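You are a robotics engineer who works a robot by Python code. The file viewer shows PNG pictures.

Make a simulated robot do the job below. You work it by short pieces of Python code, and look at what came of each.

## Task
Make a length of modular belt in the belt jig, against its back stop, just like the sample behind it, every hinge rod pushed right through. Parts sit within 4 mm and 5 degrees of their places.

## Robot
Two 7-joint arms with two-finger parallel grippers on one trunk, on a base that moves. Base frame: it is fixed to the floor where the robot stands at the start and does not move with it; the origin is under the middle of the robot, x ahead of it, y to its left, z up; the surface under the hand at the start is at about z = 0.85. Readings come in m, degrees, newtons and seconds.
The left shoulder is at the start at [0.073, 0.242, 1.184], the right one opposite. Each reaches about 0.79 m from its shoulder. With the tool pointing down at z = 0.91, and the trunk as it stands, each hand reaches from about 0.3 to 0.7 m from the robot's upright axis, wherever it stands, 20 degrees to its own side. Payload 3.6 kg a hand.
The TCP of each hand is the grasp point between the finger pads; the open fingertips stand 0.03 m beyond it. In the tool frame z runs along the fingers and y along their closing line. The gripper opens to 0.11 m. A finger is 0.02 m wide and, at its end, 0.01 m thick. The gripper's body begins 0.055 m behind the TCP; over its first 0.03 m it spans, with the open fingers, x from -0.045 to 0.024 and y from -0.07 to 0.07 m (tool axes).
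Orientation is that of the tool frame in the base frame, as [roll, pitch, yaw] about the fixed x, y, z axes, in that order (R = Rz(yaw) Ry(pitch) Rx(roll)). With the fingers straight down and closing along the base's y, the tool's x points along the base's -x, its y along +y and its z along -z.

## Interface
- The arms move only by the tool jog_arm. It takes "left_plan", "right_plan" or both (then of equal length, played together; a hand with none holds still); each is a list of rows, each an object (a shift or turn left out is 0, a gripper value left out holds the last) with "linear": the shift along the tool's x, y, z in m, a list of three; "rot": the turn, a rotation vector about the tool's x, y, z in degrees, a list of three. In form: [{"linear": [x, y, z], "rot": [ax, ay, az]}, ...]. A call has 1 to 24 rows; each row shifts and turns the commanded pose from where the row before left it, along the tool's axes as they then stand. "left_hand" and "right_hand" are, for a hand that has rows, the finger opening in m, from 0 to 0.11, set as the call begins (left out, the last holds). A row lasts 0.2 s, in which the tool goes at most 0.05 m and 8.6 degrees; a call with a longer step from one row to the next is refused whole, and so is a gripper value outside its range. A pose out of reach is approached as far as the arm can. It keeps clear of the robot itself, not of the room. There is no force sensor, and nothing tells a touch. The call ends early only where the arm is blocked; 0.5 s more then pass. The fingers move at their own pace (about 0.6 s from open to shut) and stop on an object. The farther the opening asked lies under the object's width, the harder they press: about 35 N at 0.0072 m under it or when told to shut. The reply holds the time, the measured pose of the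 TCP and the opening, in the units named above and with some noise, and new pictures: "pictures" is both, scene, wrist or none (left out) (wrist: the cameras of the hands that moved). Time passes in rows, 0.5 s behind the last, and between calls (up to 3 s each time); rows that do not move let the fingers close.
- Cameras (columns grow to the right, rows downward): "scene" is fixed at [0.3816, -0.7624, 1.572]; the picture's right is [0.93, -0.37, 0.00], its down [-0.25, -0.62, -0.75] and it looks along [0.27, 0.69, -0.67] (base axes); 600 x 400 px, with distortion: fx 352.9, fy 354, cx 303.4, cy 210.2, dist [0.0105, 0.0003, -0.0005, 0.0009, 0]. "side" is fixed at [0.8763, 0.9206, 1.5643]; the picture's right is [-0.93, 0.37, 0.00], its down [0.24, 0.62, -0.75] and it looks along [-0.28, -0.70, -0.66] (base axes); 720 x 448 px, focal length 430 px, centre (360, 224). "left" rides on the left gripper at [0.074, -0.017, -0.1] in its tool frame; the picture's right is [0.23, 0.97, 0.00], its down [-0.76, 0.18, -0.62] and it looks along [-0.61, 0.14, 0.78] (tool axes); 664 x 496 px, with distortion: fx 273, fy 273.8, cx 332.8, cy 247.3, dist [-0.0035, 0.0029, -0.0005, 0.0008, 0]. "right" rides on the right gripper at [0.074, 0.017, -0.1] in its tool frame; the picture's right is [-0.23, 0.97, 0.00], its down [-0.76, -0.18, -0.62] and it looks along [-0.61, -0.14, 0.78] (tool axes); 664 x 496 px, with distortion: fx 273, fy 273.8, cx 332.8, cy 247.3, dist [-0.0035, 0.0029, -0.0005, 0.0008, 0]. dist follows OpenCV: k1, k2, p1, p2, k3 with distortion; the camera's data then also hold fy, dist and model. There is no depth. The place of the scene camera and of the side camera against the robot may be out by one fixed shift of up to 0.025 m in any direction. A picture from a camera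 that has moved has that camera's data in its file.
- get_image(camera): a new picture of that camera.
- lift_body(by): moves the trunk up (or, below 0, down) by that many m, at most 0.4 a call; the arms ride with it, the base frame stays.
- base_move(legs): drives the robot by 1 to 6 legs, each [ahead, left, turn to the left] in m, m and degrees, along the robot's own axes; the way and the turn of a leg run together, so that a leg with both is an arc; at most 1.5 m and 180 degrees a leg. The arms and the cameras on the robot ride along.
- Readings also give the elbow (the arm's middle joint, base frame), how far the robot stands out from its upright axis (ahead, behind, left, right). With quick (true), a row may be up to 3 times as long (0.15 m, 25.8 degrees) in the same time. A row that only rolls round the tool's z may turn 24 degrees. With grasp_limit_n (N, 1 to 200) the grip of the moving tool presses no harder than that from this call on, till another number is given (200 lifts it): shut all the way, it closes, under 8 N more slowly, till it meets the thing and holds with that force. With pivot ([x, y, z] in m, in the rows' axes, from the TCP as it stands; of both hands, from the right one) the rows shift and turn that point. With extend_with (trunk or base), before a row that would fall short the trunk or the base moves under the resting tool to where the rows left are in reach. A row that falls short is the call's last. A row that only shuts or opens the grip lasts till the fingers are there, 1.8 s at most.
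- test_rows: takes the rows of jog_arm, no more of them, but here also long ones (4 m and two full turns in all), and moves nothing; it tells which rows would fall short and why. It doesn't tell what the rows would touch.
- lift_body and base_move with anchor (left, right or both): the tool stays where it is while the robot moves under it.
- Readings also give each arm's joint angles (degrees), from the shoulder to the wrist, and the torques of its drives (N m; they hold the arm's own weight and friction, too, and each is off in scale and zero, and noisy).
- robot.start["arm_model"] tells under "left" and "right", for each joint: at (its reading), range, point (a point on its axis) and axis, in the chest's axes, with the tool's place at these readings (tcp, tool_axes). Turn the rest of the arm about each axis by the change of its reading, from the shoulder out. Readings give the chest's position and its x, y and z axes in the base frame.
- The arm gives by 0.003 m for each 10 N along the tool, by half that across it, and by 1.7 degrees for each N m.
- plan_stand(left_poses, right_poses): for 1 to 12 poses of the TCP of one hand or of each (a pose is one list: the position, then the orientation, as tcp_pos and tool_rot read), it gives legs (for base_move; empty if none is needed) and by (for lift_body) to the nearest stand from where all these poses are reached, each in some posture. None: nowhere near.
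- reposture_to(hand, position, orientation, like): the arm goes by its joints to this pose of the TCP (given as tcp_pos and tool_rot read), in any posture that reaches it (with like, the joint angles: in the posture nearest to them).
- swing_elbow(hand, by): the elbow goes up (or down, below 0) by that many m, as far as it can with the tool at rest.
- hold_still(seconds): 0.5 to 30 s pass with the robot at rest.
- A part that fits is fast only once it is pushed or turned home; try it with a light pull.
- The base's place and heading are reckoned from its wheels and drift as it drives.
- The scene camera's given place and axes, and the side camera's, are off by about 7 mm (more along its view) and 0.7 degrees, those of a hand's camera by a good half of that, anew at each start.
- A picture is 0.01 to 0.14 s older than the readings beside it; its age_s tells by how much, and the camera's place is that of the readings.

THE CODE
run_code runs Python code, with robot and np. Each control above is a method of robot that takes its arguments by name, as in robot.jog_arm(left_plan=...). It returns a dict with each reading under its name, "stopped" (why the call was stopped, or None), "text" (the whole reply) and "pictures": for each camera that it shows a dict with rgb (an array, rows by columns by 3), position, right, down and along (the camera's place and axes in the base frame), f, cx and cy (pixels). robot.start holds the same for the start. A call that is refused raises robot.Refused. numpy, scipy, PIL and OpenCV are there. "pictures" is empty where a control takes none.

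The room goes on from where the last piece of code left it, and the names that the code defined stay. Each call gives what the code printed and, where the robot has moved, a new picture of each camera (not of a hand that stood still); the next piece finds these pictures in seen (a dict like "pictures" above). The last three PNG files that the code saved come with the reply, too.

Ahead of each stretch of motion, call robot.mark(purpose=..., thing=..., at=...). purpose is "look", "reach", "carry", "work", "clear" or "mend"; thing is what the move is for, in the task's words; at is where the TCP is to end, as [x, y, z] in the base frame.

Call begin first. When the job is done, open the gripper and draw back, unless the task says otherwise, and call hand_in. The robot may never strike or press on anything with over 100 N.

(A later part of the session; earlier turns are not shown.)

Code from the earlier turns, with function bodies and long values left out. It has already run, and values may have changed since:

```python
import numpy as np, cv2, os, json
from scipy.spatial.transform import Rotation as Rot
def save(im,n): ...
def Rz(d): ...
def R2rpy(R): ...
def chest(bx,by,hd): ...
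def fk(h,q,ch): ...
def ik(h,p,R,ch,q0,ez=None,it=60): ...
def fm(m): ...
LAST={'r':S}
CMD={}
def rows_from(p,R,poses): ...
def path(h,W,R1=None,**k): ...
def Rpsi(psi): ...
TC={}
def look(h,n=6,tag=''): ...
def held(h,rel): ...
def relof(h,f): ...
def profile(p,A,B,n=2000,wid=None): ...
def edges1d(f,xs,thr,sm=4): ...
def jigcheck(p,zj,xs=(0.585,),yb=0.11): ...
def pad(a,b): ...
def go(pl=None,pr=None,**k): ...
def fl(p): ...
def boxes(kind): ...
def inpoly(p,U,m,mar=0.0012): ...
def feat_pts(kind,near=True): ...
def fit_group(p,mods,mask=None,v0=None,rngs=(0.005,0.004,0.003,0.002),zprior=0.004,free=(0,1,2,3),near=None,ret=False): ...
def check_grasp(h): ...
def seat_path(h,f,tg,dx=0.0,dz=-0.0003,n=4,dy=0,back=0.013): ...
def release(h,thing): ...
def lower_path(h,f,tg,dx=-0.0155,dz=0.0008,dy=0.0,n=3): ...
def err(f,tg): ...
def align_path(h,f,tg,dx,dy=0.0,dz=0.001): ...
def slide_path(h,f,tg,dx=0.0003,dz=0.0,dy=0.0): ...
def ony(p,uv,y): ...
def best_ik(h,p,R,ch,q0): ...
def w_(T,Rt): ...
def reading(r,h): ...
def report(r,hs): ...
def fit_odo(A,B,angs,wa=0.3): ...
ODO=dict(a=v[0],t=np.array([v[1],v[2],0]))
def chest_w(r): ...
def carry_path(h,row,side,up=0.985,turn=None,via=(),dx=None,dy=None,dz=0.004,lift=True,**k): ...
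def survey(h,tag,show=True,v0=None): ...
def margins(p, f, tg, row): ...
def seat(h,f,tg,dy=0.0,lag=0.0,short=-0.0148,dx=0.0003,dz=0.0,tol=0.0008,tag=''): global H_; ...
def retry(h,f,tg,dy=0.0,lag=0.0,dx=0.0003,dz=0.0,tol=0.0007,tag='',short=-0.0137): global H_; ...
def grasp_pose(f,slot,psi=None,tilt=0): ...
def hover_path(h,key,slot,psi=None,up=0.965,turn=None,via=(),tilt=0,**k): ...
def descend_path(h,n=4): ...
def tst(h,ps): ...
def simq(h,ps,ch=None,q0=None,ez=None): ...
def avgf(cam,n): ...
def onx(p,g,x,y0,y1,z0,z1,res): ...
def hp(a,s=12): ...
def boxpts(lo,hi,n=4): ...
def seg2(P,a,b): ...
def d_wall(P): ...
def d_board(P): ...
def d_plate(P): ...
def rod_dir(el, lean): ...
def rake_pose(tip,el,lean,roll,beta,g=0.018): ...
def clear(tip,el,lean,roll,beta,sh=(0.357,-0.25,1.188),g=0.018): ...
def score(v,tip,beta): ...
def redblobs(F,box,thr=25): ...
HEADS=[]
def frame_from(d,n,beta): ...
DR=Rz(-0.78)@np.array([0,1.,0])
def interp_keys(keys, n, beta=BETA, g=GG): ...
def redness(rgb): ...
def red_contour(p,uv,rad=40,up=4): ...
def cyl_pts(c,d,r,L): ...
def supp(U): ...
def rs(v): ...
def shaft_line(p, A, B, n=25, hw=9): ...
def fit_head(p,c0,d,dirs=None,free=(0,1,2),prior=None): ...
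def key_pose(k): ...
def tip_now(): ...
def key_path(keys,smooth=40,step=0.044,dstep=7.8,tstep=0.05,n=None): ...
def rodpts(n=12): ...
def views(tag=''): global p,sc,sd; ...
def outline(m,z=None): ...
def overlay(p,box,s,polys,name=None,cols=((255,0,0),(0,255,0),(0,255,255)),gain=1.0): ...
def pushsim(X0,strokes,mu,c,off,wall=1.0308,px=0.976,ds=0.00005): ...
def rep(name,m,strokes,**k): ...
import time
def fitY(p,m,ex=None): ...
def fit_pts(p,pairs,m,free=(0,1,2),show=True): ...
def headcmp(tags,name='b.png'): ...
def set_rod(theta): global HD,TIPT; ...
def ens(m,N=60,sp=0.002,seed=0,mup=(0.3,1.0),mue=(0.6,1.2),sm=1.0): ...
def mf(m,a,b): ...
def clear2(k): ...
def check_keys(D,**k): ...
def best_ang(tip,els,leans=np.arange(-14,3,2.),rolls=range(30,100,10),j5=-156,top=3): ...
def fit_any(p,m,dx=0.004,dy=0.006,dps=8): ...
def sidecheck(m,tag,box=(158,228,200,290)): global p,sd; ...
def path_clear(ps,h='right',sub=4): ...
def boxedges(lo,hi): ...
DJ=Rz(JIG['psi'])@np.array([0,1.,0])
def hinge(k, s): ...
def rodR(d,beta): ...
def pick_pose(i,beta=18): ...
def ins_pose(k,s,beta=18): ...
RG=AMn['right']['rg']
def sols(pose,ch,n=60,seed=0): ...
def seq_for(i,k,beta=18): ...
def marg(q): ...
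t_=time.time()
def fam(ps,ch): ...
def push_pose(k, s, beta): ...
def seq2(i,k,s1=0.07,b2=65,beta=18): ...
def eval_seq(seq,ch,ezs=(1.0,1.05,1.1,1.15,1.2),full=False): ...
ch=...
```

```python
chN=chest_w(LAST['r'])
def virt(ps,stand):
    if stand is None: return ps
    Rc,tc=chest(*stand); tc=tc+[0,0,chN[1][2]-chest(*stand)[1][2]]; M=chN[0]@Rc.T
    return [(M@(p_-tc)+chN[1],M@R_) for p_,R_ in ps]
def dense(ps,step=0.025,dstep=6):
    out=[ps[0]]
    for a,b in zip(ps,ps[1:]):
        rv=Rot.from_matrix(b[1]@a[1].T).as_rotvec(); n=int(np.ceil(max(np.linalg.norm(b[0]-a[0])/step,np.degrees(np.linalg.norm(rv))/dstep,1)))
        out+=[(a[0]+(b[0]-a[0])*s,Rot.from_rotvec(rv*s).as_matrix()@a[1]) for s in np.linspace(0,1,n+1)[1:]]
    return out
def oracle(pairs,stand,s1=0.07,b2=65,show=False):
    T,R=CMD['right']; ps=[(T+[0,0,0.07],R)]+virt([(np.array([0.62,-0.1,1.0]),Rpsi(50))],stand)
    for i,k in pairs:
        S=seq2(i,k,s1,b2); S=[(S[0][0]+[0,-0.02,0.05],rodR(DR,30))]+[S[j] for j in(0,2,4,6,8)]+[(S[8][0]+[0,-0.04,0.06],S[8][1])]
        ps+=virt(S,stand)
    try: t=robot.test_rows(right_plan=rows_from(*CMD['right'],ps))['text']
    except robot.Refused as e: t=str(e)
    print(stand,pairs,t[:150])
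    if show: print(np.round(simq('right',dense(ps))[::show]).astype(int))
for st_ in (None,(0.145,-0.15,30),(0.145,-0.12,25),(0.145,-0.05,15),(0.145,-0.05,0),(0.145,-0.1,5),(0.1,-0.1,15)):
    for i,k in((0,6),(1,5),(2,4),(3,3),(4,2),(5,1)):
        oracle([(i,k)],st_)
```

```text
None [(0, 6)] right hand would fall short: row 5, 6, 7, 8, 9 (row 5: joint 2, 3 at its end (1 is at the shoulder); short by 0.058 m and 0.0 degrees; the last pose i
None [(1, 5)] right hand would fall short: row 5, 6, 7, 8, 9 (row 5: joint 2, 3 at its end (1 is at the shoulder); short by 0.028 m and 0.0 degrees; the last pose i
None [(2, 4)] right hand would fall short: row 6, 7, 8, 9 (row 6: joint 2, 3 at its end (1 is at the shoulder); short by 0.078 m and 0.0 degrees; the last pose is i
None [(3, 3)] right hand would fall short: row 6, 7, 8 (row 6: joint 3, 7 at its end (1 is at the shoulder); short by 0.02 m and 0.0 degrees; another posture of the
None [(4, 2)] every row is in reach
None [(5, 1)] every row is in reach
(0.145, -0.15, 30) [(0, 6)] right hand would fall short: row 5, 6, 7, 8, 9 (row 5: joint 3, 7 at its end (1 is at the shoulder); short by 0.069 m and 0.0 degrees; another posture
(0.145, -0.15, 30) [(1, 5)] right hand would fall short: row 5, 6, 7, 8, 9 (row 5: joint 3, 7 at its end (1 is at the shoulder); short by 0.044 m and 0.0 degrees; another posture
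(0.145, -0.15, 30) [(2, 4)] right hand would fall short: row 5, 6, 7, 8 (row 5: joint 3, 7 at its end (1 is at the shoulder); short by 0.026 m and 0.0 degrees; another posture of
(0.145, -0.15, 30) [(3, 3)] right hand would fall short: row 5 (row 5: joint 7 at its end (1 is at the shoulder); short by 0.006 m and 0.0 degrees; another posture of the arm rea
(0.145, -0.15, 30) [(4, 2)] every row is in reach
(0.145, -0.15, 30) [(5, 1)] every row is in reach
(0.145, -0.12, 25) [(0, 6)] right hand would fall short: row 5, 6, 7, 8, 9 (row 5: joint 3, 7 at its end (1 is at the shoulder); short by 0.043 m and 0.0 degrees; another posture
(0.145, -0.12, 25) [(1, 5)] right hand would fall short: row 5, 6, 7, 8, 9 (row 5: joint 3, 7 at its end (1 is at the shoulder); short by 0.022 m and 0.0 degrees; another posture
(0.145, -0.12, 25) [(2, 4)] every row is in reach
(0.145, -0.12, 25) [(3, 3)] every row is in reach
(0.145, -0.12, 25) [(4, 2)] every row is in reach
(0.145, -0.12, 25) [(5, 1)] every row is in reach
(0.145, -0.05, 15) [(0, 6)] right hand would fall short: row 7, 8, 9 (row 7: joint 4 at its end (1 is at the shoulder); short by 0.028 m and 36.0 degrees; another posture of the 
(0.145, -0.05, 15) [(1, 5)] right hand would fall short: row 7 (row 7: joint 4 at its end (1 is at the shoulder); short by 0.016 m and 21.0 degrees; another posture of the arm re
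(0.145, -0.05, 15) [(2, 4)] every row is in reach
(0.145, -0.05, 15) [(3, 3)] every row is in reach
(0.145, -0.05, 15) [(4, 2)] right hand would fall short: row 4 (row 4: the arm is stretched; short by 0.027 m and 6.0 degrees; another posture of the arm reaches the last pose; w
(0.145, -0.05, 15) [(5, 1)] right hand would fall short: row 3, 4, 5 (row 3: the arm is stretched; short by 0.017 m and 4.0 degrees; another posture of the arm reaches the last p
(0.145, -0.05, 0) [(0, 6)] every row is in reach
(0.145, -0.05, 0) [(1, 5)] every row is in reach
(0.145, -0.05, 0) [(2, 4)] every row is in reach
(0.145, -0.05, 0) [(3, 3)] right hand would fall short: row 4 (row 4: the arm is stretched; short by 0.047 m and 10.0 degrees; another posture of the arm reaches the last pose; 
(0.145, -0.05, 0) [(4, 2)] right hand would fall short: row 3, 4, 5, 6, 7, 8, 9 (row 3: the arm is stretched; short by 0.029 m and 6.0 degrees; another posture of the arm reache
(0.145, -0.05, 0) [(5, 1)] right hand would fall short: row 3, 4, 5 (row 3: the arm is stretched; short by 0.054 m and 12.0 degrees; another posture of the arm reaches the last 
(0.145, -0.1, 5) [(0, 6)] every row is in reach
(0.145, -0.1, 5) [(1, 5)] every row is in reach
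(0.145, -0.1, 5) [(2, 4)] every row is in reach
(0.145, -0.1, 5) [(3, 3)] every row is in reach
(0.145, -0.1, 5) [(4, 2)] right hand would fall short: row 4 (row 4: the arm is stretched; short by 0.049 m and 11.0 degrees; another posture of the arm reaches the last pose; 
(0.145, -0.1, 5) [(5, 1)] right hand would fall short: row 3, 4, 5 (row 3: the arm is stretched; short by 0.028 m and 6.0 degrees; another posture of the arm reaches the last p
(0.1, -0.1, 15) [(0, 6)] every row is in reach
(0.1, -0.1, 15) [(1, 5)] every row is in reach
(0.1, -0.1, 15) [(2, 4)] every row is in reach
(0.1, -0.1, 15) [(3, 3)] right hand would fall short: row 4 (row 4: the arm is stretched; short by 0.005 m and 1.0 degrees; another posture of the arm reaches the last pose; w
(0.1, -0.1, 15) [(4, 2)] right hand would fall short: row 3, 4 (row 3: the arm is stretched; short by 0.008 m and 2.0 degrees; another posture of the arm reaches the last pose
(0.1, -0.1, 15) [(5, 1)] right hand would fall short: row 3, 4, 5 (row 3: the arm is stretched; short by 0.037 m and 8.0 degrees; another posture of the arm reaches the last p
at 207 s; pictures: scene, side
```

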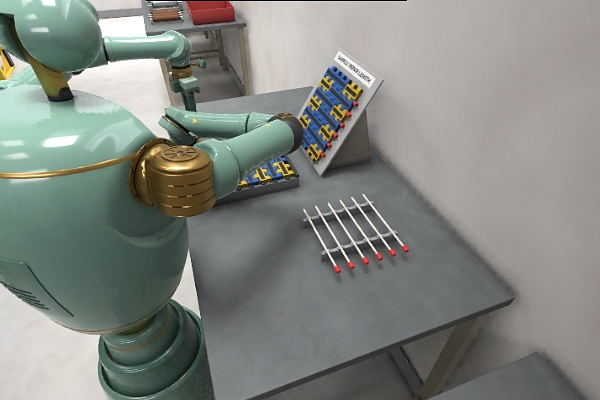

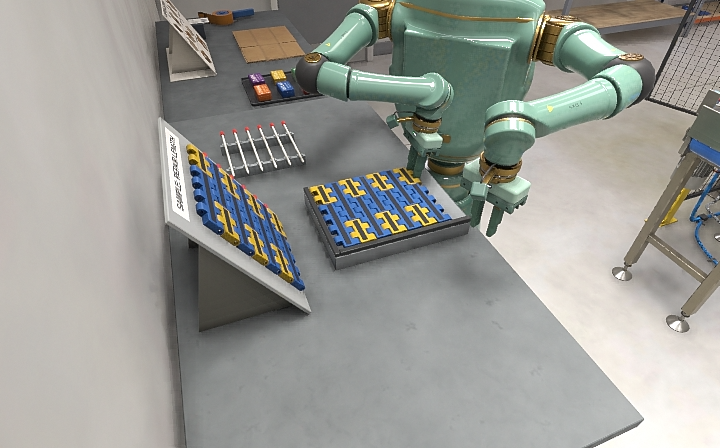

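```python
oracle([(4,2),(5,1)],None,show=2)
for s1 in (0.05,0.09,0.11): oracle([(4,2),(5,1)],None,s1=s1)
oracle([(3,3),(2,4)],(0.145,-0.1,5),s1=0.1); oracle([(1,5),(0,6)],(0.145,-0.1,5),s1=0.1)
```

```text
None [(4, 2), (5, 1)] right hand would fall short: row 10, 11, 12, 13, 14 (row 10: joint 7 at its end (1 is at the shoulder); short by 0.332 m and 26.0 degrees; another pos
[[  96   12  -88  119 -138  123  109    0]
 [  96   22  -88  126 -136  120  100    0]
 [  97   32  -89  131 -133  117   89    0]
 [  98   43  -90  134 -131  113   76    0]
 [ 100   54  -92  136 -128  110   61    0]
 [ 102   63  -94  135 -125  108   43    0]
 [ 104   72  -96  133 -124  107   25    0]
 [ 105   83  -97  133 -124  102   10    0]
 [ 103   97  -98  133 -120   88   -4    0]
 [ 103  108 -101  128 -111   74  -21    0]
 [ 105  115 -106  119  -96   65  -45    0]
 [ 110  118 -112  107  -80   65  -73    0]
 [ 117  116 -119   90  -67   74 -101    0]
 [ 125  110 -132   67  -56   90 -130    0]
 [ 140  108 -155   60  -44   92 -142    0]
 [ 139  109 -159   65  -36   88 -145    0]
 [ 127  114 -147   80  -35   77 -139    0]
 [ 121  119 -142   93  -36   67 -134    0]
 [ 118  123 -141  104  -36   59 -130    0]
 [ 115  126 -142  114  -36   50 -127    0]
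 [ 113  128 -144  123  -37   41 -124    0]
 [ 119  124 -150  125  -35   32 -119    0]
 [ 126  118 -158  127  -32   23 -115    0]
 [ 100  103 -136  133  -32    6  -97    0]
 [   3  103  -41  138  -13   -8  -96    0]
 [ -22  119  -15  140    5  -15  -95    0]
 [ -29  138   -7  140   16  -15  -89    0]
 [ -35  144    2  136   21  -15  -85    0]
 [ -39  150    9  131   25  -14  -82    0]
 [ -42  158   13  125   28  -11  -80    0]
 [ -31  157    8  131   28   -6  -82    0]
 [ -24  151    1  134   24   -2  -86    0]
 [ -19  140   -8  133   16    1  -93    0]
 [ -12  131  -19  130    9    7 -100    0]
 [  -3  124  -31  124    3   17 -108    0]
 [   7  119  -43  117   -1   27 -117    0]
 [  14  115  -52  107   -3   40 -126    0]
 [  18  111  -58   96   -4   53 -135    0]
 [  19  106  -62   82   -7   67 -142    0]
 [  19   99  -62   65  -13   83 -148    0]
 [  20   89  -59   49  -19   97 -154    0]
 [  23   78  -58   36  -25  107 -160    0]
 [   9   89  -58   61   -4   91 -163    0]
 [   6   96  -61   78    8   82 -169    0]
 [   6  100  -64   91   17   75 -175    0]
 [   6  103  -66  102   24   68  179    0]
 [   7  104  -68  112   31   61  173    0]
 [   8  103  -66  118   37   53  170    0]
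 [  10   99  -61  120   41   43  173    0]
 [  11   99  -57  124   47   28  178    0]
 [   9  101  -47  129   51    8 -169    0]
 [ -10  108  -24  132   55   -6 -157    0]
 [ -22  119   -8  133   66  -15 -151    0]
 [ -31  128    2  131   73  -18 -147    0]
 [ -39  134   12  127   75  -19 -142    0]
 [ -43  141   18  121   79  -18 -140    0]
 [ -39  145   16  121   89  -15 -148    0]
 [ -29  139   13  126  106  -20 -163    0]]
None [(4, 2), (5, 1)] every row is in reach
None [(4, 2), (5, 1)] right hand would fall short: row 6, 10, 11, 12, 13, 14 (row 6: joint 3, 7 at its end (1 is at the shoulder); short by 0.017 m and 0.0 degrees; another
None [(4, 2), (5, 1)] right hand would fall short: row 6, 7, 10, 11, 12, 13, 14 (row 6: joint 3, 7 at its end (1 is at the shoulder); short by 0.037 m and 0.0 degrees; anot
(0.145, -0.1, 5) [(3, 3), (2, 4)] every row is in reach
(0.145, -0.1, 5) [(1, 5), (0, 6)] right hand would fall short: row 10, 11, 12, 13, 14, 15, 16 (row 10: joint 7 at its end (1 is at the shoulder); short by 0.241 m and 22.0 degrees; ano
at 207 s; pictures: scene, side
```

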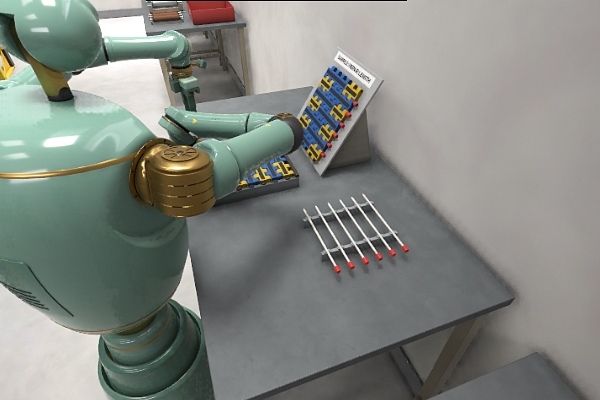

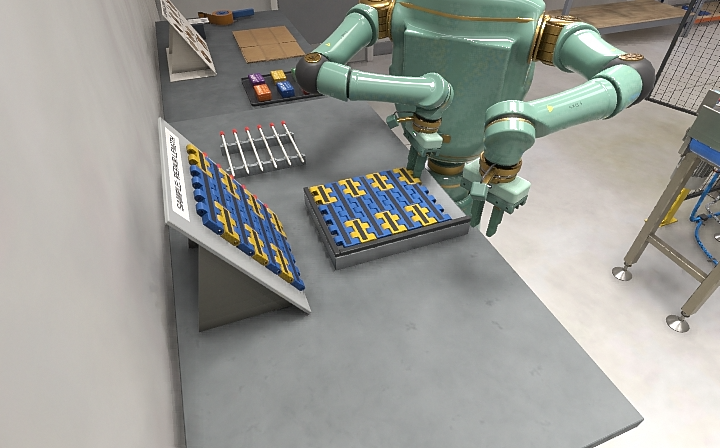

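```python
def cyc(i,k,s1=0.08,b2=60):
    S=seq2(i,k,s1,b2); return [(S[0][0]+[0,-0.025,0.02],S[0][1])]+S+[(S[8][0]+[0,-0.04,0.05],S[8][1])]
def rate(stand,pairs,ez,s1=0.08,b2=60,show=False):
    ch=chest(*stand); out=[]
    for i,k in pairs:
        ps=dense(cyc(i,k,s1,b2),0.035,9); q=np.array([60,90,-90,70,-50,80,-130.])
        q,e,_=ik('right',*ps[0],ch,q,ez); Q=[]
        for p_,R_ in ps:
            q0=q.copy(); q,e,el=ik('right',p_,R_,ch,q,None,it=12); q=q0+(q-q0+180)%360-180; Q.append(np.r_[q,e*1000,el[2]*1000])
        Q=np.array(Q); M=np.minimum(Q[:,:7]-RG[:,0],RG[:,1]-Q[:,:7]); M[:,3]=np.minimum(2*M[:,3],2*(Q[:,3]-20))
        out.append((min(M.min()-5*Q[:,7].max(),Q[:,5].min()-20,(Q[:,8].min()-960)/2)))
        if show: print(np.round(Q[::2]).astype(int))
    return np.array(out)
t_=time.time()
for pairs in ([(5,1),(3,3)],[(2,4),(0,6)]):
    res=[]
    for hd in (-20,-10,0,10,20,30):
        for bx in (0.06,0.10,0.145):
            for by in (-0.22,-0.16,-0.10,-0.04):
                sh=fk('right',np.zeros(7),chest(bx,by,hd))[2][1]; w=pick_pose(pairs[0][0]); w=w[0]-0.19*w[1][:,2]
                if np.linalg.norm(w-sh)>0.595 or np.linalg.norm(w-sh)<0.54: continue
                rr=[(rate((bx,by,hd),pairs,ez).min(),ez) for ez in (1.04,1.09)]
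                res.append((max(rr),hd,bx,by,np.round(sh[:2],2).tolist(),round(float(np.linalg.norm(w-sh)),3)))
    res.sort(key=lambda t:-t[0][0]); print(pairs); [print(np.round(x[0],2),x[1:]) for x in res[:8]]
print(time.time()-t_)
```

```text
[(5, 1), (3, 3)]
[-2.33  1.04] (30, 0.145, -0.16, [0.33, -0.33], 0.58)
[-3.82  1.04] (30, 0.145, -0.22, [0.33, -0.39], 0.564)
[-5.04  1.04] (20, 0.145, -0.22, [0.3, -0.42], 0.588)
[(2, 4), (0, 6)]
[2.48 1.04] (20, 0.06, -0.16, [0.21, -0.36], 0.576)
[1.39 1.04] (10, 0.1, -0.16, [0.21, -0.39], 0.568)
[0.2  1.04] (0, 0.145, -0.16, [0.22, -0.4], 0.561)
[-2.89  1.04] (0, 0.145, -0.1, [0.22, -0.34], 0.576)
[-4.59  1.04] (30, 0.06, -0.16, [0.24, -0.33], 0.556)
[-4.73  1.04] (10, 0.1, -0.22, [0.21, -0.45], 0.558)
[-4.91  1.04] (20, 0.06, -0.22, [0.21, -0.42], 0.563)
[-5.07  1.04] (20, 0.1, -0.16, [0.25, -0.36], 0.541)
3.3530070781707764
at 207 s; pictures: none, as the robot has not moved
```

```python
def grip_par(k): return (21,np.array([-0.004,0,0.024])) if k==1 else (18,np.array([-0.002,0,0.019]))
def pick_pose(i,k): b,hc=grip_par(k); R=rodR(DR,b); return np.array([HEADS[i][0],HEADS[i][1],0.8865])-R@hc,R
def ins_pose(k,s): b,hc=grip_par(k); R=rodR(DJ,b); return hinge(k,s)-0.2365*DJ-R@hc,R
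EDGE=np.array([0.009,0,0.028])
def pushR(beta,rho,d=None): d=DJ if d is None else d; return Rot.from_rotvec(d*np.radians(rho)).as_matrix()@rodR(d,beta)
def push_pose(k,s,beta,rho): R=pushR(beta,rho); return hinge(k,s)-0.244*DJ-R@EDGE,R
def cyc(i,k,s1=0.08,b2=60,rho=30):
    P_=pick_pose(i,k); A=ins_pose(k,-0.006)
    return [(P_[0]+[0,-0.025,0.02],P_[1]),P_,((P_[0]+A[0])/2+[0,0,0.03],A[1]),A,ins_pose(k,s1),push_pose(k,s1-0.008,18+(b2-18)*0.4,rho*0.8),push_pose(k,s1-0.004,b2,rho),push_pose(k,0.229,b2,rho),push_pose(k,0.19,b2,rho)]
def rate(stand,pairs,ez,show=False,**kw):
    ch=chest(*stand); out=[]
    for i,k in pairs:
        ps=dense(cyc(i,k,**kw),0.035,9); q=np.array([60,90,-90,70,-50,80,-130.])
        q,e,_=ik('right',*ps[0],ch,q,ez); Q=[]
        for p_,R_ in ps:
            q0=q.copy(); q,e,el=ik('right',p_,R_,ch,q,None,it=12); q=q0+(q-q0+180)%360-180; Q.append(np.r_[q,e*1000,el[2]*1000])
        Q=np.array(Q); M=np.minimum(Q[:,:7]-RG[:,0],RG[:,1]-Q[:,:7]); M[:,3]=np.minimum(2*M[:,3],2*(Q[:,3]-20))
        out.append((min(M.min()-5*Q[:,7].max(),Q[:,5].min()-15,(Q[:,8].min()-950)/2)))
        if show: print(np.round(Q[::2]).astype(int))
    return np.array(out)
print(pushR(60,30)[:,2])
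for pairs in ([(5,1),(3,3)],[(2,4),(0,6)],[(5,1),(4,2)],[(3,3),(0,6)]):
    res=[]
    for hd in (-20,-10,0,10,20,30,40):
        for bx in (0.06,0.10,0.145):
            for by in (-0.22,-0.16,-0.10,-0.04):
                sh=fk('right',np.zeros(7),chest(bx,by,hd))[2][1]; w=pick_pose(*pairs[0]); w=w[0]-0.19*w[1][:,2]
                if np.linalg.norm(w-sh)>0.6 or np.linalg.norm(w-sh)<0.53: continue
                rr=[(rate((bx,by,hd),pairs,ez,s1=0.07,rho=rho).min(),ez,rho) for ez in (1.04,1.07,1.10) for rho in (30,45)]
                res.append((max(rr),hd,bx,by,np.round(sh[:2],2).tolist(),round(float(np.linalg.norm(w-sh)),3)))
    res.sort(key=lambda t:-t[0][0]); print(pairs); [print(np.round(x[0],2),x[1:]) for x in res[:5]]
```

```text
[-0.4271  0.505  -0.75  ]
[(5, 1), (3, 3)]
[ 6.71  1.07 45.  ] (30, 0.145, -0.1, [0.33, -0.27], 0.593)
[ 2.03  1.04 45.  ] (30, 0.145, -0.16, [0.33, -0.33], 0.572)
[ 0.3   1.04 30.  ] (20, 0.145, -0.22, [0.3, -0.42], 0.582)
[-0.07  1.04 45.  ] (30, 0.145, -0.22, [0.33, -0.39], 0.557)
[-2.37  1.07 45.  ] (40, 0.1, -0.16, [0.31, -0.3], 0.599)
[(2, 4), (0, 6)]
[14.3   1.04 45.  ] (30, 0.06, -0.16, [0.24, -0.33], 0.554)
[13.18  1.04 30.  ] (20, 0.1, -0.1, [0.25, -0.3], 0.558)
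[12.24  1.04 45.  ] (10, 0.145, -0.1, [0.26, -0.33], 0.544)
[11.41  1.07 45.  ] (20, 0.1, -0.04, [0.25, -0.24], 0.582)
[10.48  1.04 30.  ] (10, 0.145, -0.04, [0.26, -0.27], 0.566)
[(5, 1), (4, 2)]
[ 9.04  1.04 45.  ] (40, 0.145, -0.22, [0.36, -0.36], 0.541)
[ 4.38  1.07 45.  ] (30, 0.145, -0.1, [0.33, -0.27], 0.593)
[ 3.19  1.04 45.  ] (30, 0.145, -0.22, [0.33, -0.39], 0.557)
[ 2.2   1.07 45.  ] (40, 0.145, -0.16, [0.36, -0.3], 0.56)
[ 2.03  1.04 45.  ] (30, 0.145, -0.16, [0.33, -0.33], 0.572)
[(3, 3), (0, 6)]
[ 7.92  1.04 45.  ] (10, 0.145, -0.1, [0.26, -0.33], 0.576)
[ 6.54  1.04 45.  ] (20, 0.1, -0.16, [0.25, -0.36], 0.572)
[ 4.88  1.07 30.  ] (20, 0.145, -0.04, [0.3, -0.24], 0.577)
[ 1.98  1.07 45.  ] (10, 0.145, -0.04, [0.26, -0.27], 0.597)
[-0.86  1.07 45.  ] (20, 0.145, -0.1, [0.3, -0.3], 0.552)
at 207 s; pictures: none, as the robot has not moved
```

```python
chest0=chest
def chest(bx,by,hd,dz=0.0): R,t=chest0(bx,by,hd); return R,t+[0,0,dz]
def rate(stand,pairs,ez,show=False,**kw):
    ch=chest(*stand); out=[]
    for i,k in pairs:
        ps=dense(cyc(i,k,**kw),0.04,10); q=np.array([60,90,-90,70,-50,80,-130.])
        q,e,_=ik('right',*ps[0],ch,q,ez); Q=[]
        for p_,R_ in ps:
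            q0=q.copy(); q,e,el=ik('right',p_,R_,ch,q,None,it=10); q=q0+(q-q0+180)%360-180; Q.append(np.r_[q,e*1000,el[2]*1000])
        Q=np.array(Q); M=np.minimum(Q[:,:7]-RG[:,0],RG[:,1]-Q[:,:7]); M[:,3]=np.minimum(2*M[:,3],2*(Q[:,3]-20))
        out.append((min(M.min()-5*Q[:,7].max(),Q[:,5].min()-15,(Q[:,8].min()-930)/2)))
        if show: print(np.round(Q[::2]).astype(int))
    return np.array(out)
t_=time.time()
for dz in (-0.07,-0.14):
  for pairs in ([(5,1),(3,3)],[(2,4),(0,6)],[(5,1),(0,6)]):
    res=[]
    for hd in (0,10,20,30,40):
        for bx in (0.06,0.10,0.145):
            for by in (-0.16,-0.10,-0.04,0.02):
                sh=fk('right',np.zeros(7),chest(bx,by,hd,dz))[2][1]; w=pick_pose(*pairs[0]); w=w[0]-0.19*w[1][:,2]
                if np.linalg.norm(w-sh)>0.595 or np.linalg.norm(w-sh)<0.53: continue
                rr=[(rate((bx,by,hd,dz),pairs,ez+dz/2,s1=0.07,rho=rho).min(),ez+dz/2,rho) for ez in (1.04,1.07,1.10) for rho in (35,)]
                res.append((max(rr),hd,bx,by,np.round(sh[:2],2).tolist(),round(float(np.linalg.norm(w-sh)),3)))
    res.sort(key=lambda t:-t[0][0]); print(dz,pairs); [print(np.round(x[0],2),x[1:]) for x in res[:4]]
print(time.time()-t_)
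```

```text
-0.07 [(5, 1), (3, 3)]
[ 2.02  1.01 35.  ] (20, 0.145, -0.16, [0.3, -0.36], 0.572)
[ 0.61  1.04 35.  ] (20, 0.145, -0.1, [0.3, -0.3], 0.589)
[-7.8   1.04 35.  ] (30, 0.1, -0.16, [0.28, -0.33], 0.591)
[-8.07  1.07 35.  ] (40, 0.1, -0.16, [0.31, -0.3], 0.577)
-0.07 [(2, 4), (0, 6)]
[ 9.38  1.01 35.  ] (10, 0.1, -0.1, [0.21, -0.33], 0.558)
[ 8.19  1.01 35.  ] (20, 0.06, -0.1, [0.21, -0.3], 0.568)
[ 8.13  1.01 35.  ] (0, 0.145, -0.1, [0.22, -0.34], 0.549)
[ 5.43  1.04 35.  ] (10, 0.1, -0.04, [0.21, -0.27], 0.58)
-0.07 [(5, 1), (0, 6)]
[-25.71   1.04  35.  ] (30, 0.145, -0.1, [0.33, -0.27], 0.571)
[-29.67   1.04  35.  ] (40, 0.145, -0.1, [0.36, -0.24], 0.563)
[-38.87   1.07  35.  ] (40, 0.1, -0.16, [0.31, -0.3], 0.577)
[-50.87   1.04  35.  ] (30, 0.1, -0.16, [0.28, -0.33], 0.591)
-0.14 [(5, 1), (3, 3)]
[ 6.38  1.   35.  ] (20, 0.145, -0.1, [0.3, -0.3], 0.576)
[ 4.69  1.03 35.  ] (40, 0.1, -0.1, [0.31, -0.24], 0.588)
[ 2.86  1.   35.  ] (20, 0.145, -0.16, [0.3, -0.36], 0.558)
[ 0.53  1.03 35.  ] (30, 0.145, -0.04, [0.33, -0.21], 0.585)
-0.14 [(2, 4), (0, 6)]
[ 0.69  1.   35.  ] (10, 0.06, -0.1, [0.17, -0.33], 0.579)
[-0.34  0.97 35.  ] (0, 0.1, -0.16, [0.17, -0.4], 0.562)
[-1.06  0.97 35.  ] (10, 0.06, -0.16, [0.17, -0.39], 0.564)
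[-1.1   1.03 35.  ] (20, 0.06, -0.04, [0.21, -0.24], 0.577)
-0.14 [(5, 1), (0, 6)]
[-20.54   1.03  35.  ] (10, 0.145, -0.16, [0.26, -0.39], 0.589)
[-33.95   1.03  35.  ] (20, 0.145, -0.1, [0.3, -0.3], 0.576)
[-36.07   1.03  35.  ] (40, 0.145, -0.04, [0.36, -0.18], 0.58)
[-36.49   1.    35.  ] (40, 0.1, -0.1, [0.31, -0.24], 0.588)
13.688760995864868
at 207 s; pictures: none, as the robot has not moved
```

```python
SA=(0.145,-0.115,29); SB=(0.12,-0.10,15)
for st_,prs in ((SA,[(3,3),(4,2),(5,1)]),(SB,[(2,4),(1,5),(0,6)])):
    for ez in (1.03,1.06,1.09,1.12): print(st_,ez,np.round(rate(st_,prs,ez,s1=0.07,rho=40)))
rate(SA,[(3,3),(5,1)],1.06,show=True,s1=0.07,rho=40); rate(SB,[(0,6)],1.05,show=True,s1=0.07,rho=40)
def oracle2(pairs,stand,show=0,**kw):
    T,R=CMD['right']; ps=[(T+[0,0,0.07],R)]+virt([(np.array([0.62,-0.1,1.0]),Rpsi(50))],stand)
    for i,k in pairs:
        S=cyc(i,k,**kw); ps+=virt([S[j] for j in(0,1,3,4,5,6,7)],stand)
    try: t=robot.test_rows(right_plan=rows_from(*CMD['right'],ps))['text']
    except robot.Refused as e: t=str(e)
    print(stand,pairs,t[:200])
    if show: print(np.round(simq('right',dense(ps))[::show]).astype(int))
oracle2([(3,3),(4,2)],SA,s1=0.07,rho=40); oracle2([(4,2),(5,1)],SA,s1=0.085,rho=40); oracle2([(2,4),(1,5)],SB,s1=0.08,rho=40); oracle2([(1,5),(0,6)],SB,s1=0.08,rho=40)
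```

```text
(0.145, -0.115, 29) 1.03 [ 12.   4. -29.]
(0.145, -0.115, 29) 1.06 [ 6.  6. 27.]
(0.145, -0.115, 29) 1.09 [-5. -0.  3.]
(0.145, -0.115, 29) 1.12 [ -6.   1. -13.]
(0.12, -0.1, 15) 1.03 [20. 21. 17.]
(0.12, -0.1, 15) 1.06 [ 4. -1. -2.]
(0.12, -0.1, 15) 1.09 [ -4. -10. -19.]
(0.12, -0.1, 15) 1.12 [ -8. -12. -17.]
[[   2   67   -1   66  -62   93 -131    0 1060]
 [  -6   65    3   79  -59   81 -124    0 1052]
 [ -25   64   17   99  -55   67 -114    0 1063]
 [ -34   61   22  113  -58   57 -106    0 1061]
 [ -38   58   18  123  -62   46 -101    0 1055]
 [ -28   61    1  129  -67   30  -88    0 1047]
 [  -8   69  -19  129  -73   25  -67    0 1062]
 [   1   73  -24  126  -71   38  -55    0 1082]
 [  19   71  -34  121  -81   60  -45    0 1075]
 [  39   63  -44  114  -95   87  -41    0 1057]
 [  46   51  -49  109 -102   89  -34    0 1027]
 [  52   40  -53  102 -107   90  -30    0 1012]
 [  51   41  -52  103 -106   90  -31    0 1012]]
[[  44   59  -23   34  -87  114 -142    0 1060]
 [  26   60  -12   56  -78   97 -126    0 1037]
 [   4   63    2   81  -70   81 -112    0 1040]
 [ -10   61   11   98  -69   69 -102    0 1038]
 [ -18   58   12  111  -72   59  -94    0 1027]
 [ -12   57    1  118  -79   48  -82    0 1015]
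 [   2   59  -12  116  -84   48  -67    0 1016]
 [  10   62  -18  111  -82   61  -60    0 1031]
 [  26   62  -30  104  -87   79  -54    0 1040]
 [  46   57  -44   96  -99  101  -55    0 1048]
 [  52   47  -47   91 -104  101  -49    0 1031]
 [  57   36  -51   84 -108  100  -46    0 1024]
 [  57   37  -50   85 -107  100  -46    0 1024]]
[[  15   65  -18   82  -63   84 -123    0 1050]
 [   9   64  -16   92  -61   73 -116    0 1041]
 [  -6   69   -9  109  -56   59 -109    0 1063]
 [ -16   70   -5  122  -56   46 -104    0 1073]
 [ -19   69  -12  131  -61   34  -98    0 1067]
 [   1   66  -37  135  -81   21  -74    0 1041]
 [  15   61  -47  135 -103   29  -45    0 1020]
 [  22   62  -48  133  -96   44  -39    0 1029]
 [  34   59  -52  128  -97   64  -33    0 1028]
 [  50   50  -60  121 -102   86  -32    0 1029]
 [  53   38  -64  115 -107   86  -25    0 1009]
 [  57   27  -66  107 -111   86  -21    0  999]
 [  56   28  -66  108 -111   86  -22    0 1000]]
(0.145, -0.115, 29) [(3, 3), (4, 2)] every row is in reach
(0.145, -0.115, 29) [(4, 2), (5, 1)] every row is in reach
(0.12, -0.1, 15) [(2, 4), (1, 5)] every row is in reach
(0.12, -0.1, 15) [(1, 5), (0, 6)] every row is in reach
at 207 s; pictures: scene, side
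```

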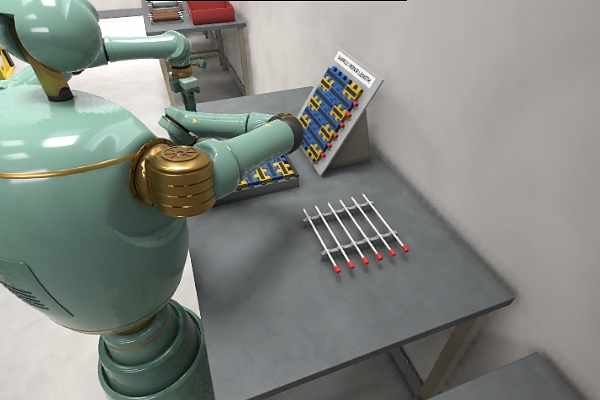

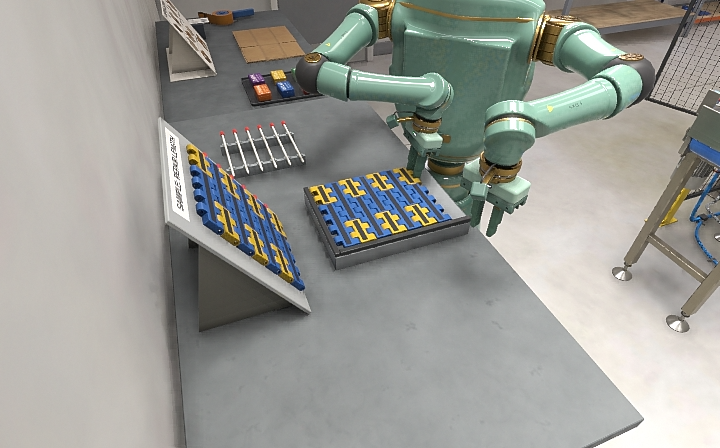

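```python
print(TC['right'])
sc=look('scene',4); sd=look('side',4)
save(cv2.resize(sc['rgb'],None,fx=2,fy=2,interpolation=cv2.INTER_CUBIC),'sc.png')
save(cv2.resize(sd['rgb'],None,fx=2,fy=2,interpolation=cv2.INTER_CUBIC),'sd.png')
```

```text
{'f': 273.0, 'fy': 273.8, 'cx': 332.8, 'cy': 247.3, 'dist': array([-0.0035,  0.0029, -0.0005,  0.0008,  0.    ]), 'right': array([-0.2202,  0.9755,  0.001 ]), 'down': array([-0.7629, -0.1716, -0.6233]), 'along': array([-0.6078, -0.138 ,  0.782 ]), 'position': array([ 0.0663,  0.0129, -0.1004])}
at 207 s; pictures: sc.png, sd.png
```

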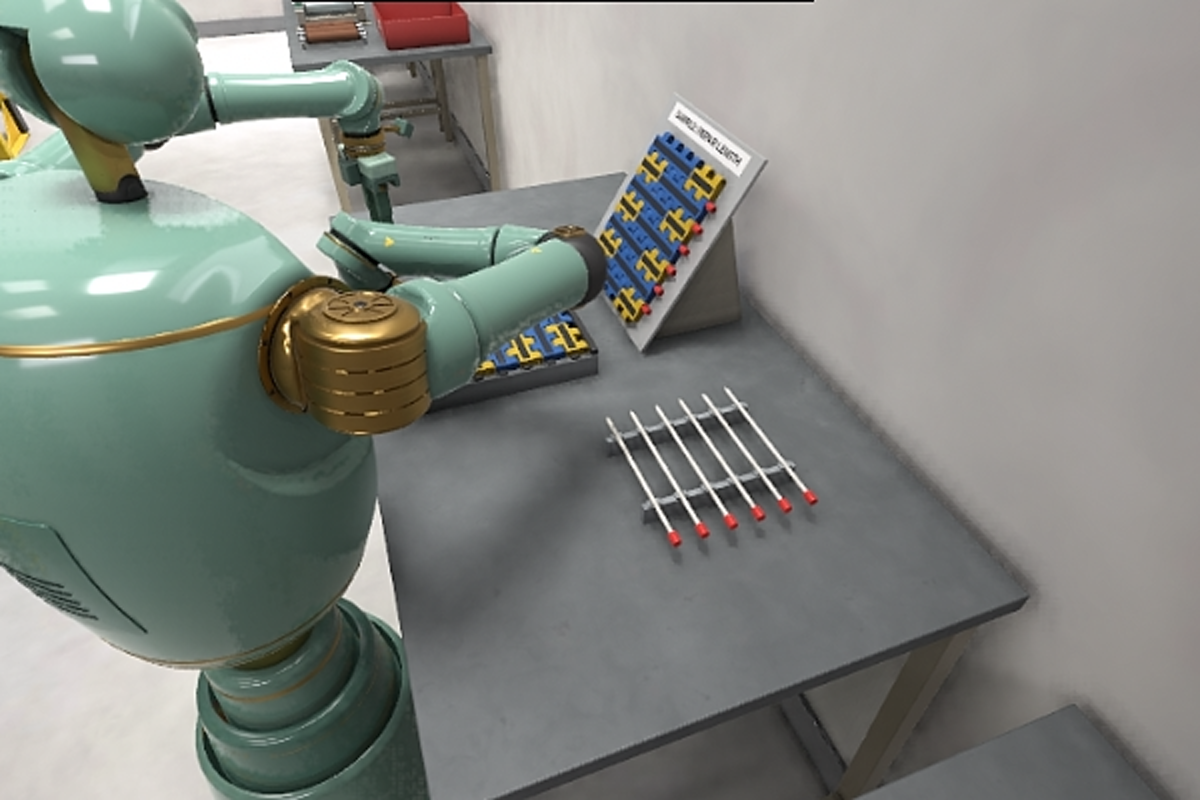

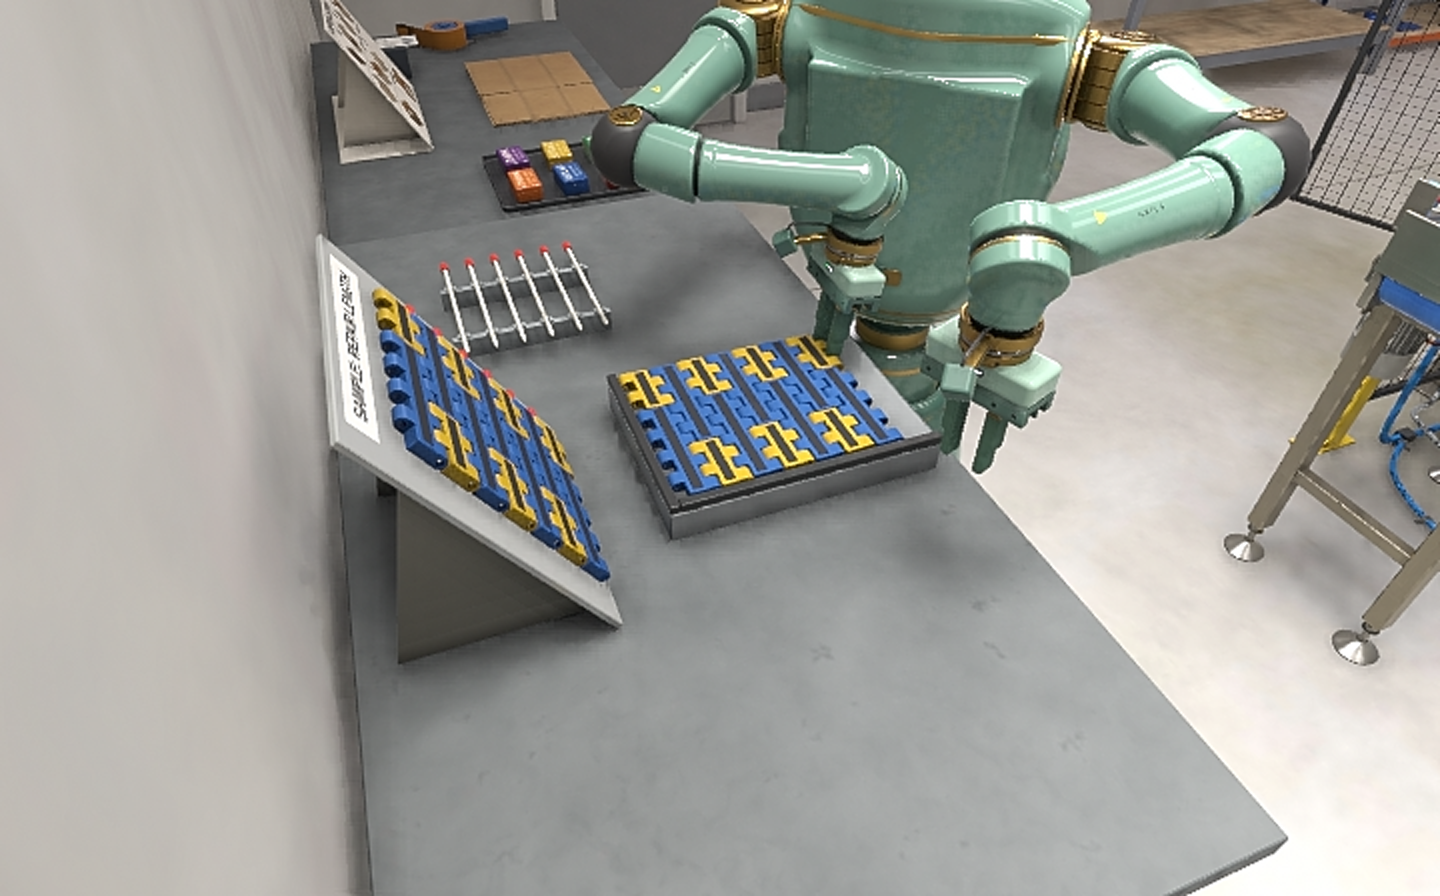

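```python
np.set_printoptions(linewidth=170,suppress=True,precision=4)
chN=chest_w(LAST['r'])
oracle2([(3,3),(4,2)],SA,show=4,rho=40)
for ez in (1.03,1.06,1.10,1.15):
    print(ez,np.round(rate(SA,[(3,3),(4,2),(5,1)],ez,rho=40),1))
rate(SA,[(3,3)],1.05,show=True,rho=40)
```

```text
(0.145, -0.115, 29) [(3, 3), (4, 2)] every row is in reach
[[  96   12  -88  119 -138  123  109    0]
 [  98   27  -90  124 -132  115   82    0]
 [ 102   41  -93  125 -126  107   50    0]
 [ 106   52  -98  120 -120  104   14    0]
 [  97   78  -95  127 -117   75   -3    0]
 [  89   94 -100  115  -79   45  -48    0]
 [  89   91 -114   87  -26   61 -125    0]
 [  81   78 -120   67  -10   82 -155    0]
 [  83   89 -120   94   -6   60 -150    0]
 [  81   93 -121  115    2   41 -153    0]
 [  82   88 -126  128   28   25 -173    0]
 [  81   77 -122  129   55   15  175    0]
 [ 118   68 -158  125   29   21 -137    0]
 [ 129   47 -173  120   23   36 -119    0]
 [ 130   26 -174  112   19   49 -107    0]
 [ 125   16 -165  103   25   48 -100    0]
 [ 124   19 -164  101   26   46 -104    0]
 [ 127   37 -169  104   20   45 -117    0]
 [ 129   53 -173   98   12   52 -130    0]
 [ 126   65 -171   84    4   67 -143    0]
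 [ 107   68 -160   60    3   92 -162    0]
 [ 102   67 -157   62    9   89 -167    0]
 [ 120   78 -165   91    8   63 -160    0]
 [ 132   89 -171  112    5   41 -153    0]
 [ 112   77 -157  122   44   31  176    0]
 [ 113   67 -155  121   51   27 -173    0]
 [ 126   51 -174  117   40   41 -146    0]
 [ 130   30  179  109   29   55 -126    0]
 [ 127   16 -179  101   25   62 -114    0]
 [ 123    6 -173   92   30   63 -106    0]]
1.03 [  9.1   1.8 -28.8]
1.06 [ 4.4  4.1 27.3]
1.1 [-8.2 -2.5  0.9]
1.15 [-29.2 -33.4 -46.8]
[[   2   65    2   66  -67   95 -129    0 1050]
 [  -6   62    7   79  -65   84 -122    0 1038]
 [ -22   60   19   99  -63   71 -111    0 1043]
 [ -30   56   23  113  -66   62 -103    0 1038]
 [ -35   52   19  123  -70   52  -97    0 1031]
 [ -30   53    7  129  -77   41  -86    0 1022]
 [ -12   56  -12  129  -90   31  -67    0 1005]
 [  -7   62  -14  128  -88   41  -53    0 1031]
 [   2   65  -18  123  -83   55  -46    0 1044]
 [  26   63  -34  117  -94   78  -40    0 1042]
 [  41   53  -43  111 -103   92  -37    0 1022]
 [  49   40  -49  103 -110   93  -31    0 1003]
 [  49   40  -49  103 -110   93  -31    0 1003]]
at 207 s; pictures: scene, side
```

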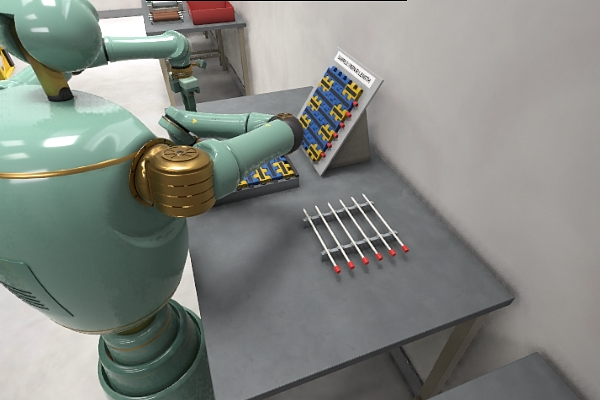

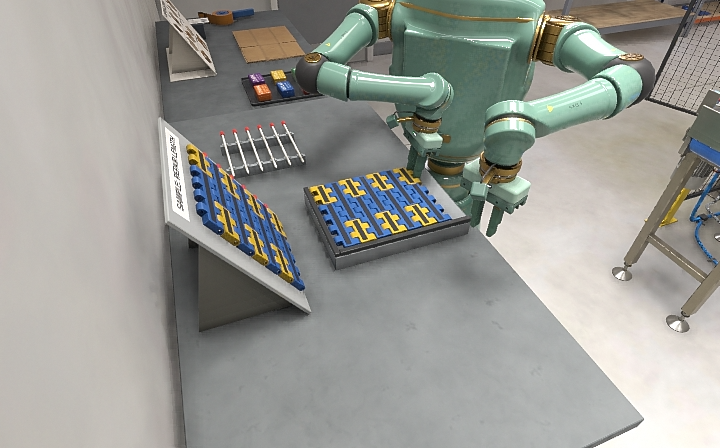

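```python
T,R=CMD['right']
lift=(T+[0.02,-0.03,0.09],R)
qa=simq('right',dense([(T,R),lift]))[-1,:7]
chA=chest(*SA); chA=(chA[0],chA[1]+[0,0,chN[1][2]-chA[1][2]])
P_=pick_pose(3,3)
for up,back in ((0.09,0.04),(0.07,0.04)):
    pre=(P_[0]+[0,-back,up],P_[1])
    qb,e,el=ik('right',*pre,chA,[2,65,2,66,-67,95,-129],1.08); print(np.round(qb),e,el)
    for s in np.linspace(0,1,11):
        q=qa+(qb-qa)*s; T_,R_,pts,_=fk('right',q,chA); print('%.1f'%s,np.round(T_,3),'z axis',np.round(R_[:,2],2),'elbow',np.round(pts[3],3),'wrist',np.round(pts[5],3))
```

```text
[  -7.   69.   17.   72.  -67.   98. -123.] 1.2822946040093932e-09 [ 0.4687 -0.5493  1.08  ]
0.0 [0.466 0.008 1.016] z axis [ 0.13 -0.04 -0.99] elbow [ 0.628 -0.205  1.186] wrist [0.441 0.016 1.204]
0.1 [0.469 0.014 1.015] z axis [-0.15 -0.   -0.99] elbow [ 0.631 -0.235  1.137] wrist [0.498 0.014 1.203]
0.2 [0.486 0.012 1.013] z axis [-0.4   0.08 -0.91] elbow [ 0.625 -0.269  1.093] wrist [ 0.563 -0.002  1.186]
0.3 [0.515 0.001 1.006] z axis [-0.59  0.2  -0.79] elbow [ 0.611 -0.308  1.057] wrist [ 0.626 -0.036  1.156]
0.4 [ 0.551 -0.022  0.995] z axis [-0.69  0.35 -0.64] elbow [ 0.591 -0.349  1.029] wrist [ 0.682 -0.088  1.116]
0.5 [ 0.591 -0.058  0.98 ] z axis [-0.7   0.52 -0.5 ] elbow [ 0.567 -0.391  1.013] wrist [ 0.724 -0.156  1.075]
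0.6 [ 0.632 -0.107  0.965] z axis [-0.63  0.67 -0.39] elbow [ 0.541 -0.432  1.007] wrist [ 0.751 -0.235  1.039]
0.7 [ 0.669 -0.167  0.954] z axis [-0.5   0.8  -0.32] elbow [ 0.516 -0.469  1.013] wrist [ 0.764 -0.32   1.015]
0.8 [ 0.703 -0.234  0.951] z axis [-0.33  0.89 -0.3 ] elbow [ 0.495 -0.503  1.028] wrist [ 0.766 -0.404  1.008]
0.9 [ 0.732 -0.302  0.961] z axis [-0.16  0.94 -0.3 ] elbow [ 0.478 -0.53   1.051] wrist [ 0.762 -0.481  1.018]
1.0 [ 0.758 -0.364  0.984] z axis [ 0.01  0.95 -0.31] elbow [ 0.469 -0.549  1.08 ] wrist [ 0.756 -0.544  1.043]
[  -5.   70.   11.   70.  -64.   96. -126.] 6.460382699336631e-09 [ 0.472  -0.5475  1.08  ]
0.0 [0.466 0.008 1.016] z axis [ 0.13 -0.04 -0.99] elbow [ 0.628 -0.205  1.186] wrist [0.441 0.016 1.204]
0.1 [0.47  0.012 1.013] z axis [-0.15 -0.01 -0.99] elbow [ 0.631 -0.235  1.138] wrist [0.499 0.015 1.201]
0.2 [0.486 0.011 1.009] z axis [-0.41  0.06 -0.91] elbow [ 0.625 -0.27   1.094] wrist [ 0.563 -0.001  1.182]
0.3 [ 0.513 -0.     1.001] z axis [-0.6   0.18 -0.78] elbow [ 0.611 -0.308  1.058] wrist [ 0.627 -0.034  1.149]
0.4 [ 0.548 -0.022  0.988] z axis [-0.7   0.33 -0.63] elbow [ 0.592 -0.349  1.031] wrist [ 0.682 -0.085  1.108]
0.5 [ 0.588 -0.057  0.972] z axis [-0.72  0.5  -0.49] elbow [ 0.568 -0.39   1.014] wrist [ 0.724 -0.151  1.065]
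0.6 [ 0.628 -0.105  0.955] z axis [-0.65  0.66 -0.38] elbow [ 0.543 -0.431  1.009] wrist [ 0.751 -0.23   1.027]
0.7 [ 0.666 -0.164  0.942] z axis [-0.52  0.8  -0.31] elbow [ 0.519 -0.468  1.014] wrist [ 0.764 -0.315  1.001]
0.8 [ 0.7   -0.231  0.937] z axis [-0.35  0.89 -0.29] elbow [ 0.498 -0.501  1.029] wrist [ 0.766 -0.4    0.991]
0.9 [ 0.73  -0.299  0.944] z axis [-0.17  0.94 -0.29] elbow [ 0.482 -0.528  1.052] wrist [ 0.762 -0.478  0.999]
1.0 [ 0.758 -0.364  0.964] z axis [ 0.01  0.95 -0.31] elbow [ 0.472 -0.548  1.08 ] wrist [ 0.756 -0.544  1.023]
at 207 s; pictures: none, as the robot has not moved
```

```python
T,R=CMD['right']
tgt=T+[0.02,-0.03,0.09]
robot.mark(purpose='clear',thing='last belt module',at=fl(tgt))
go(None,path('right',[T+[0,0,0.045],tgt],R,rad=0.03))
r=LAST['r']; bx,by,hd=r['robot x, y, heading']
bw=Rz(ODO['a'])@np.array([bx,by,0])+ODO['t']; hw=hd+ODO['a']; print(bw,hw)
turn=SA[2]-hw; dl=Rz(-(hw+turn/2))@(np.array([0.144,SA[1],0])-bw); print(dl,turn)
P_=pick_pose(3,3)
robot.mark(purpose='reach',thing='hinge rod',at=fl(P_[0]))
r=robot.base_move(legs=[[float(dl[0]),float(dl[1]),float(turn)]]); LAST['r']=r; print(r['text'])
for h in('left','right'):
    CMD[h]=list(w_(*reading(r,h))); print(h,CMD[h][0],R2rpy(CMD[h][1]))
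```

```text
t207.9 right [0.4156 0.0735 1.0177] d [ 1.8 -1.8  0.6] dr [ 0.02  0.07 -0.14] w 0.0268 q [98.0, 18.9, -86.0, 125.7, -135.4, 124.9, 108.6]
[ 0.138  -0.1264  0.    ] 44.27660429023251
[0.0116 0.0055 0.    ] -15.276604290232513
time: 209.5
left_tcp_pos: [0.5723, 0.3409, 1.0131]
left_tool_rot: [-179.8, 0.0, 3.6]
left_width: 0.0267
left_joint angles: [106.0, 29.2, -100.8, 71.4, 130.8, -103.3, -130.9]
left_joint torques: [18.25, -0.35, 6.6, -1.8, -0.05, -0.09, 0.07]
left_elbow: [0.2837, 0.3771, 1.2211]
right_tcp_pos: [0.4675, 0.0005, 1.017]
right_tool_rot: [179.9, -7.8, -18.1]
right_width: 0.0268
right_joint angles: [98.0, 18.8, -86.1, 125.5, -135.4, 124.8, 108.5]
right_joint torques: [8.78, -0.95, 7.91, -0.31, 0.0, -0.02, -0.08]
right_elbow: [0.6219, -0.2161, 1.1881]
trunk travel left (down, up): [-0.304, 0.459]
robot x, y, heading: [0.1422, -0.1176, 28.3]
stands out: [0.69, 0.322, 0.441, 0.376]
chest position: [0.1904, -0.0898, 1.1901]
chest axes: [[0.8739, 0.4641, -0.1448], [-0.469, 0.8832, 0.0003], [0.128, 0.0676, 0.9895]]
left [0.5643 0.348  1.0128] [-179.8264   -0.0092    4.5404]
right [0.4652 0.006  1.017 ] [179.9516  -7.8226 -17.0468]
at 210 s; pictures: scene, right, left, side
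```

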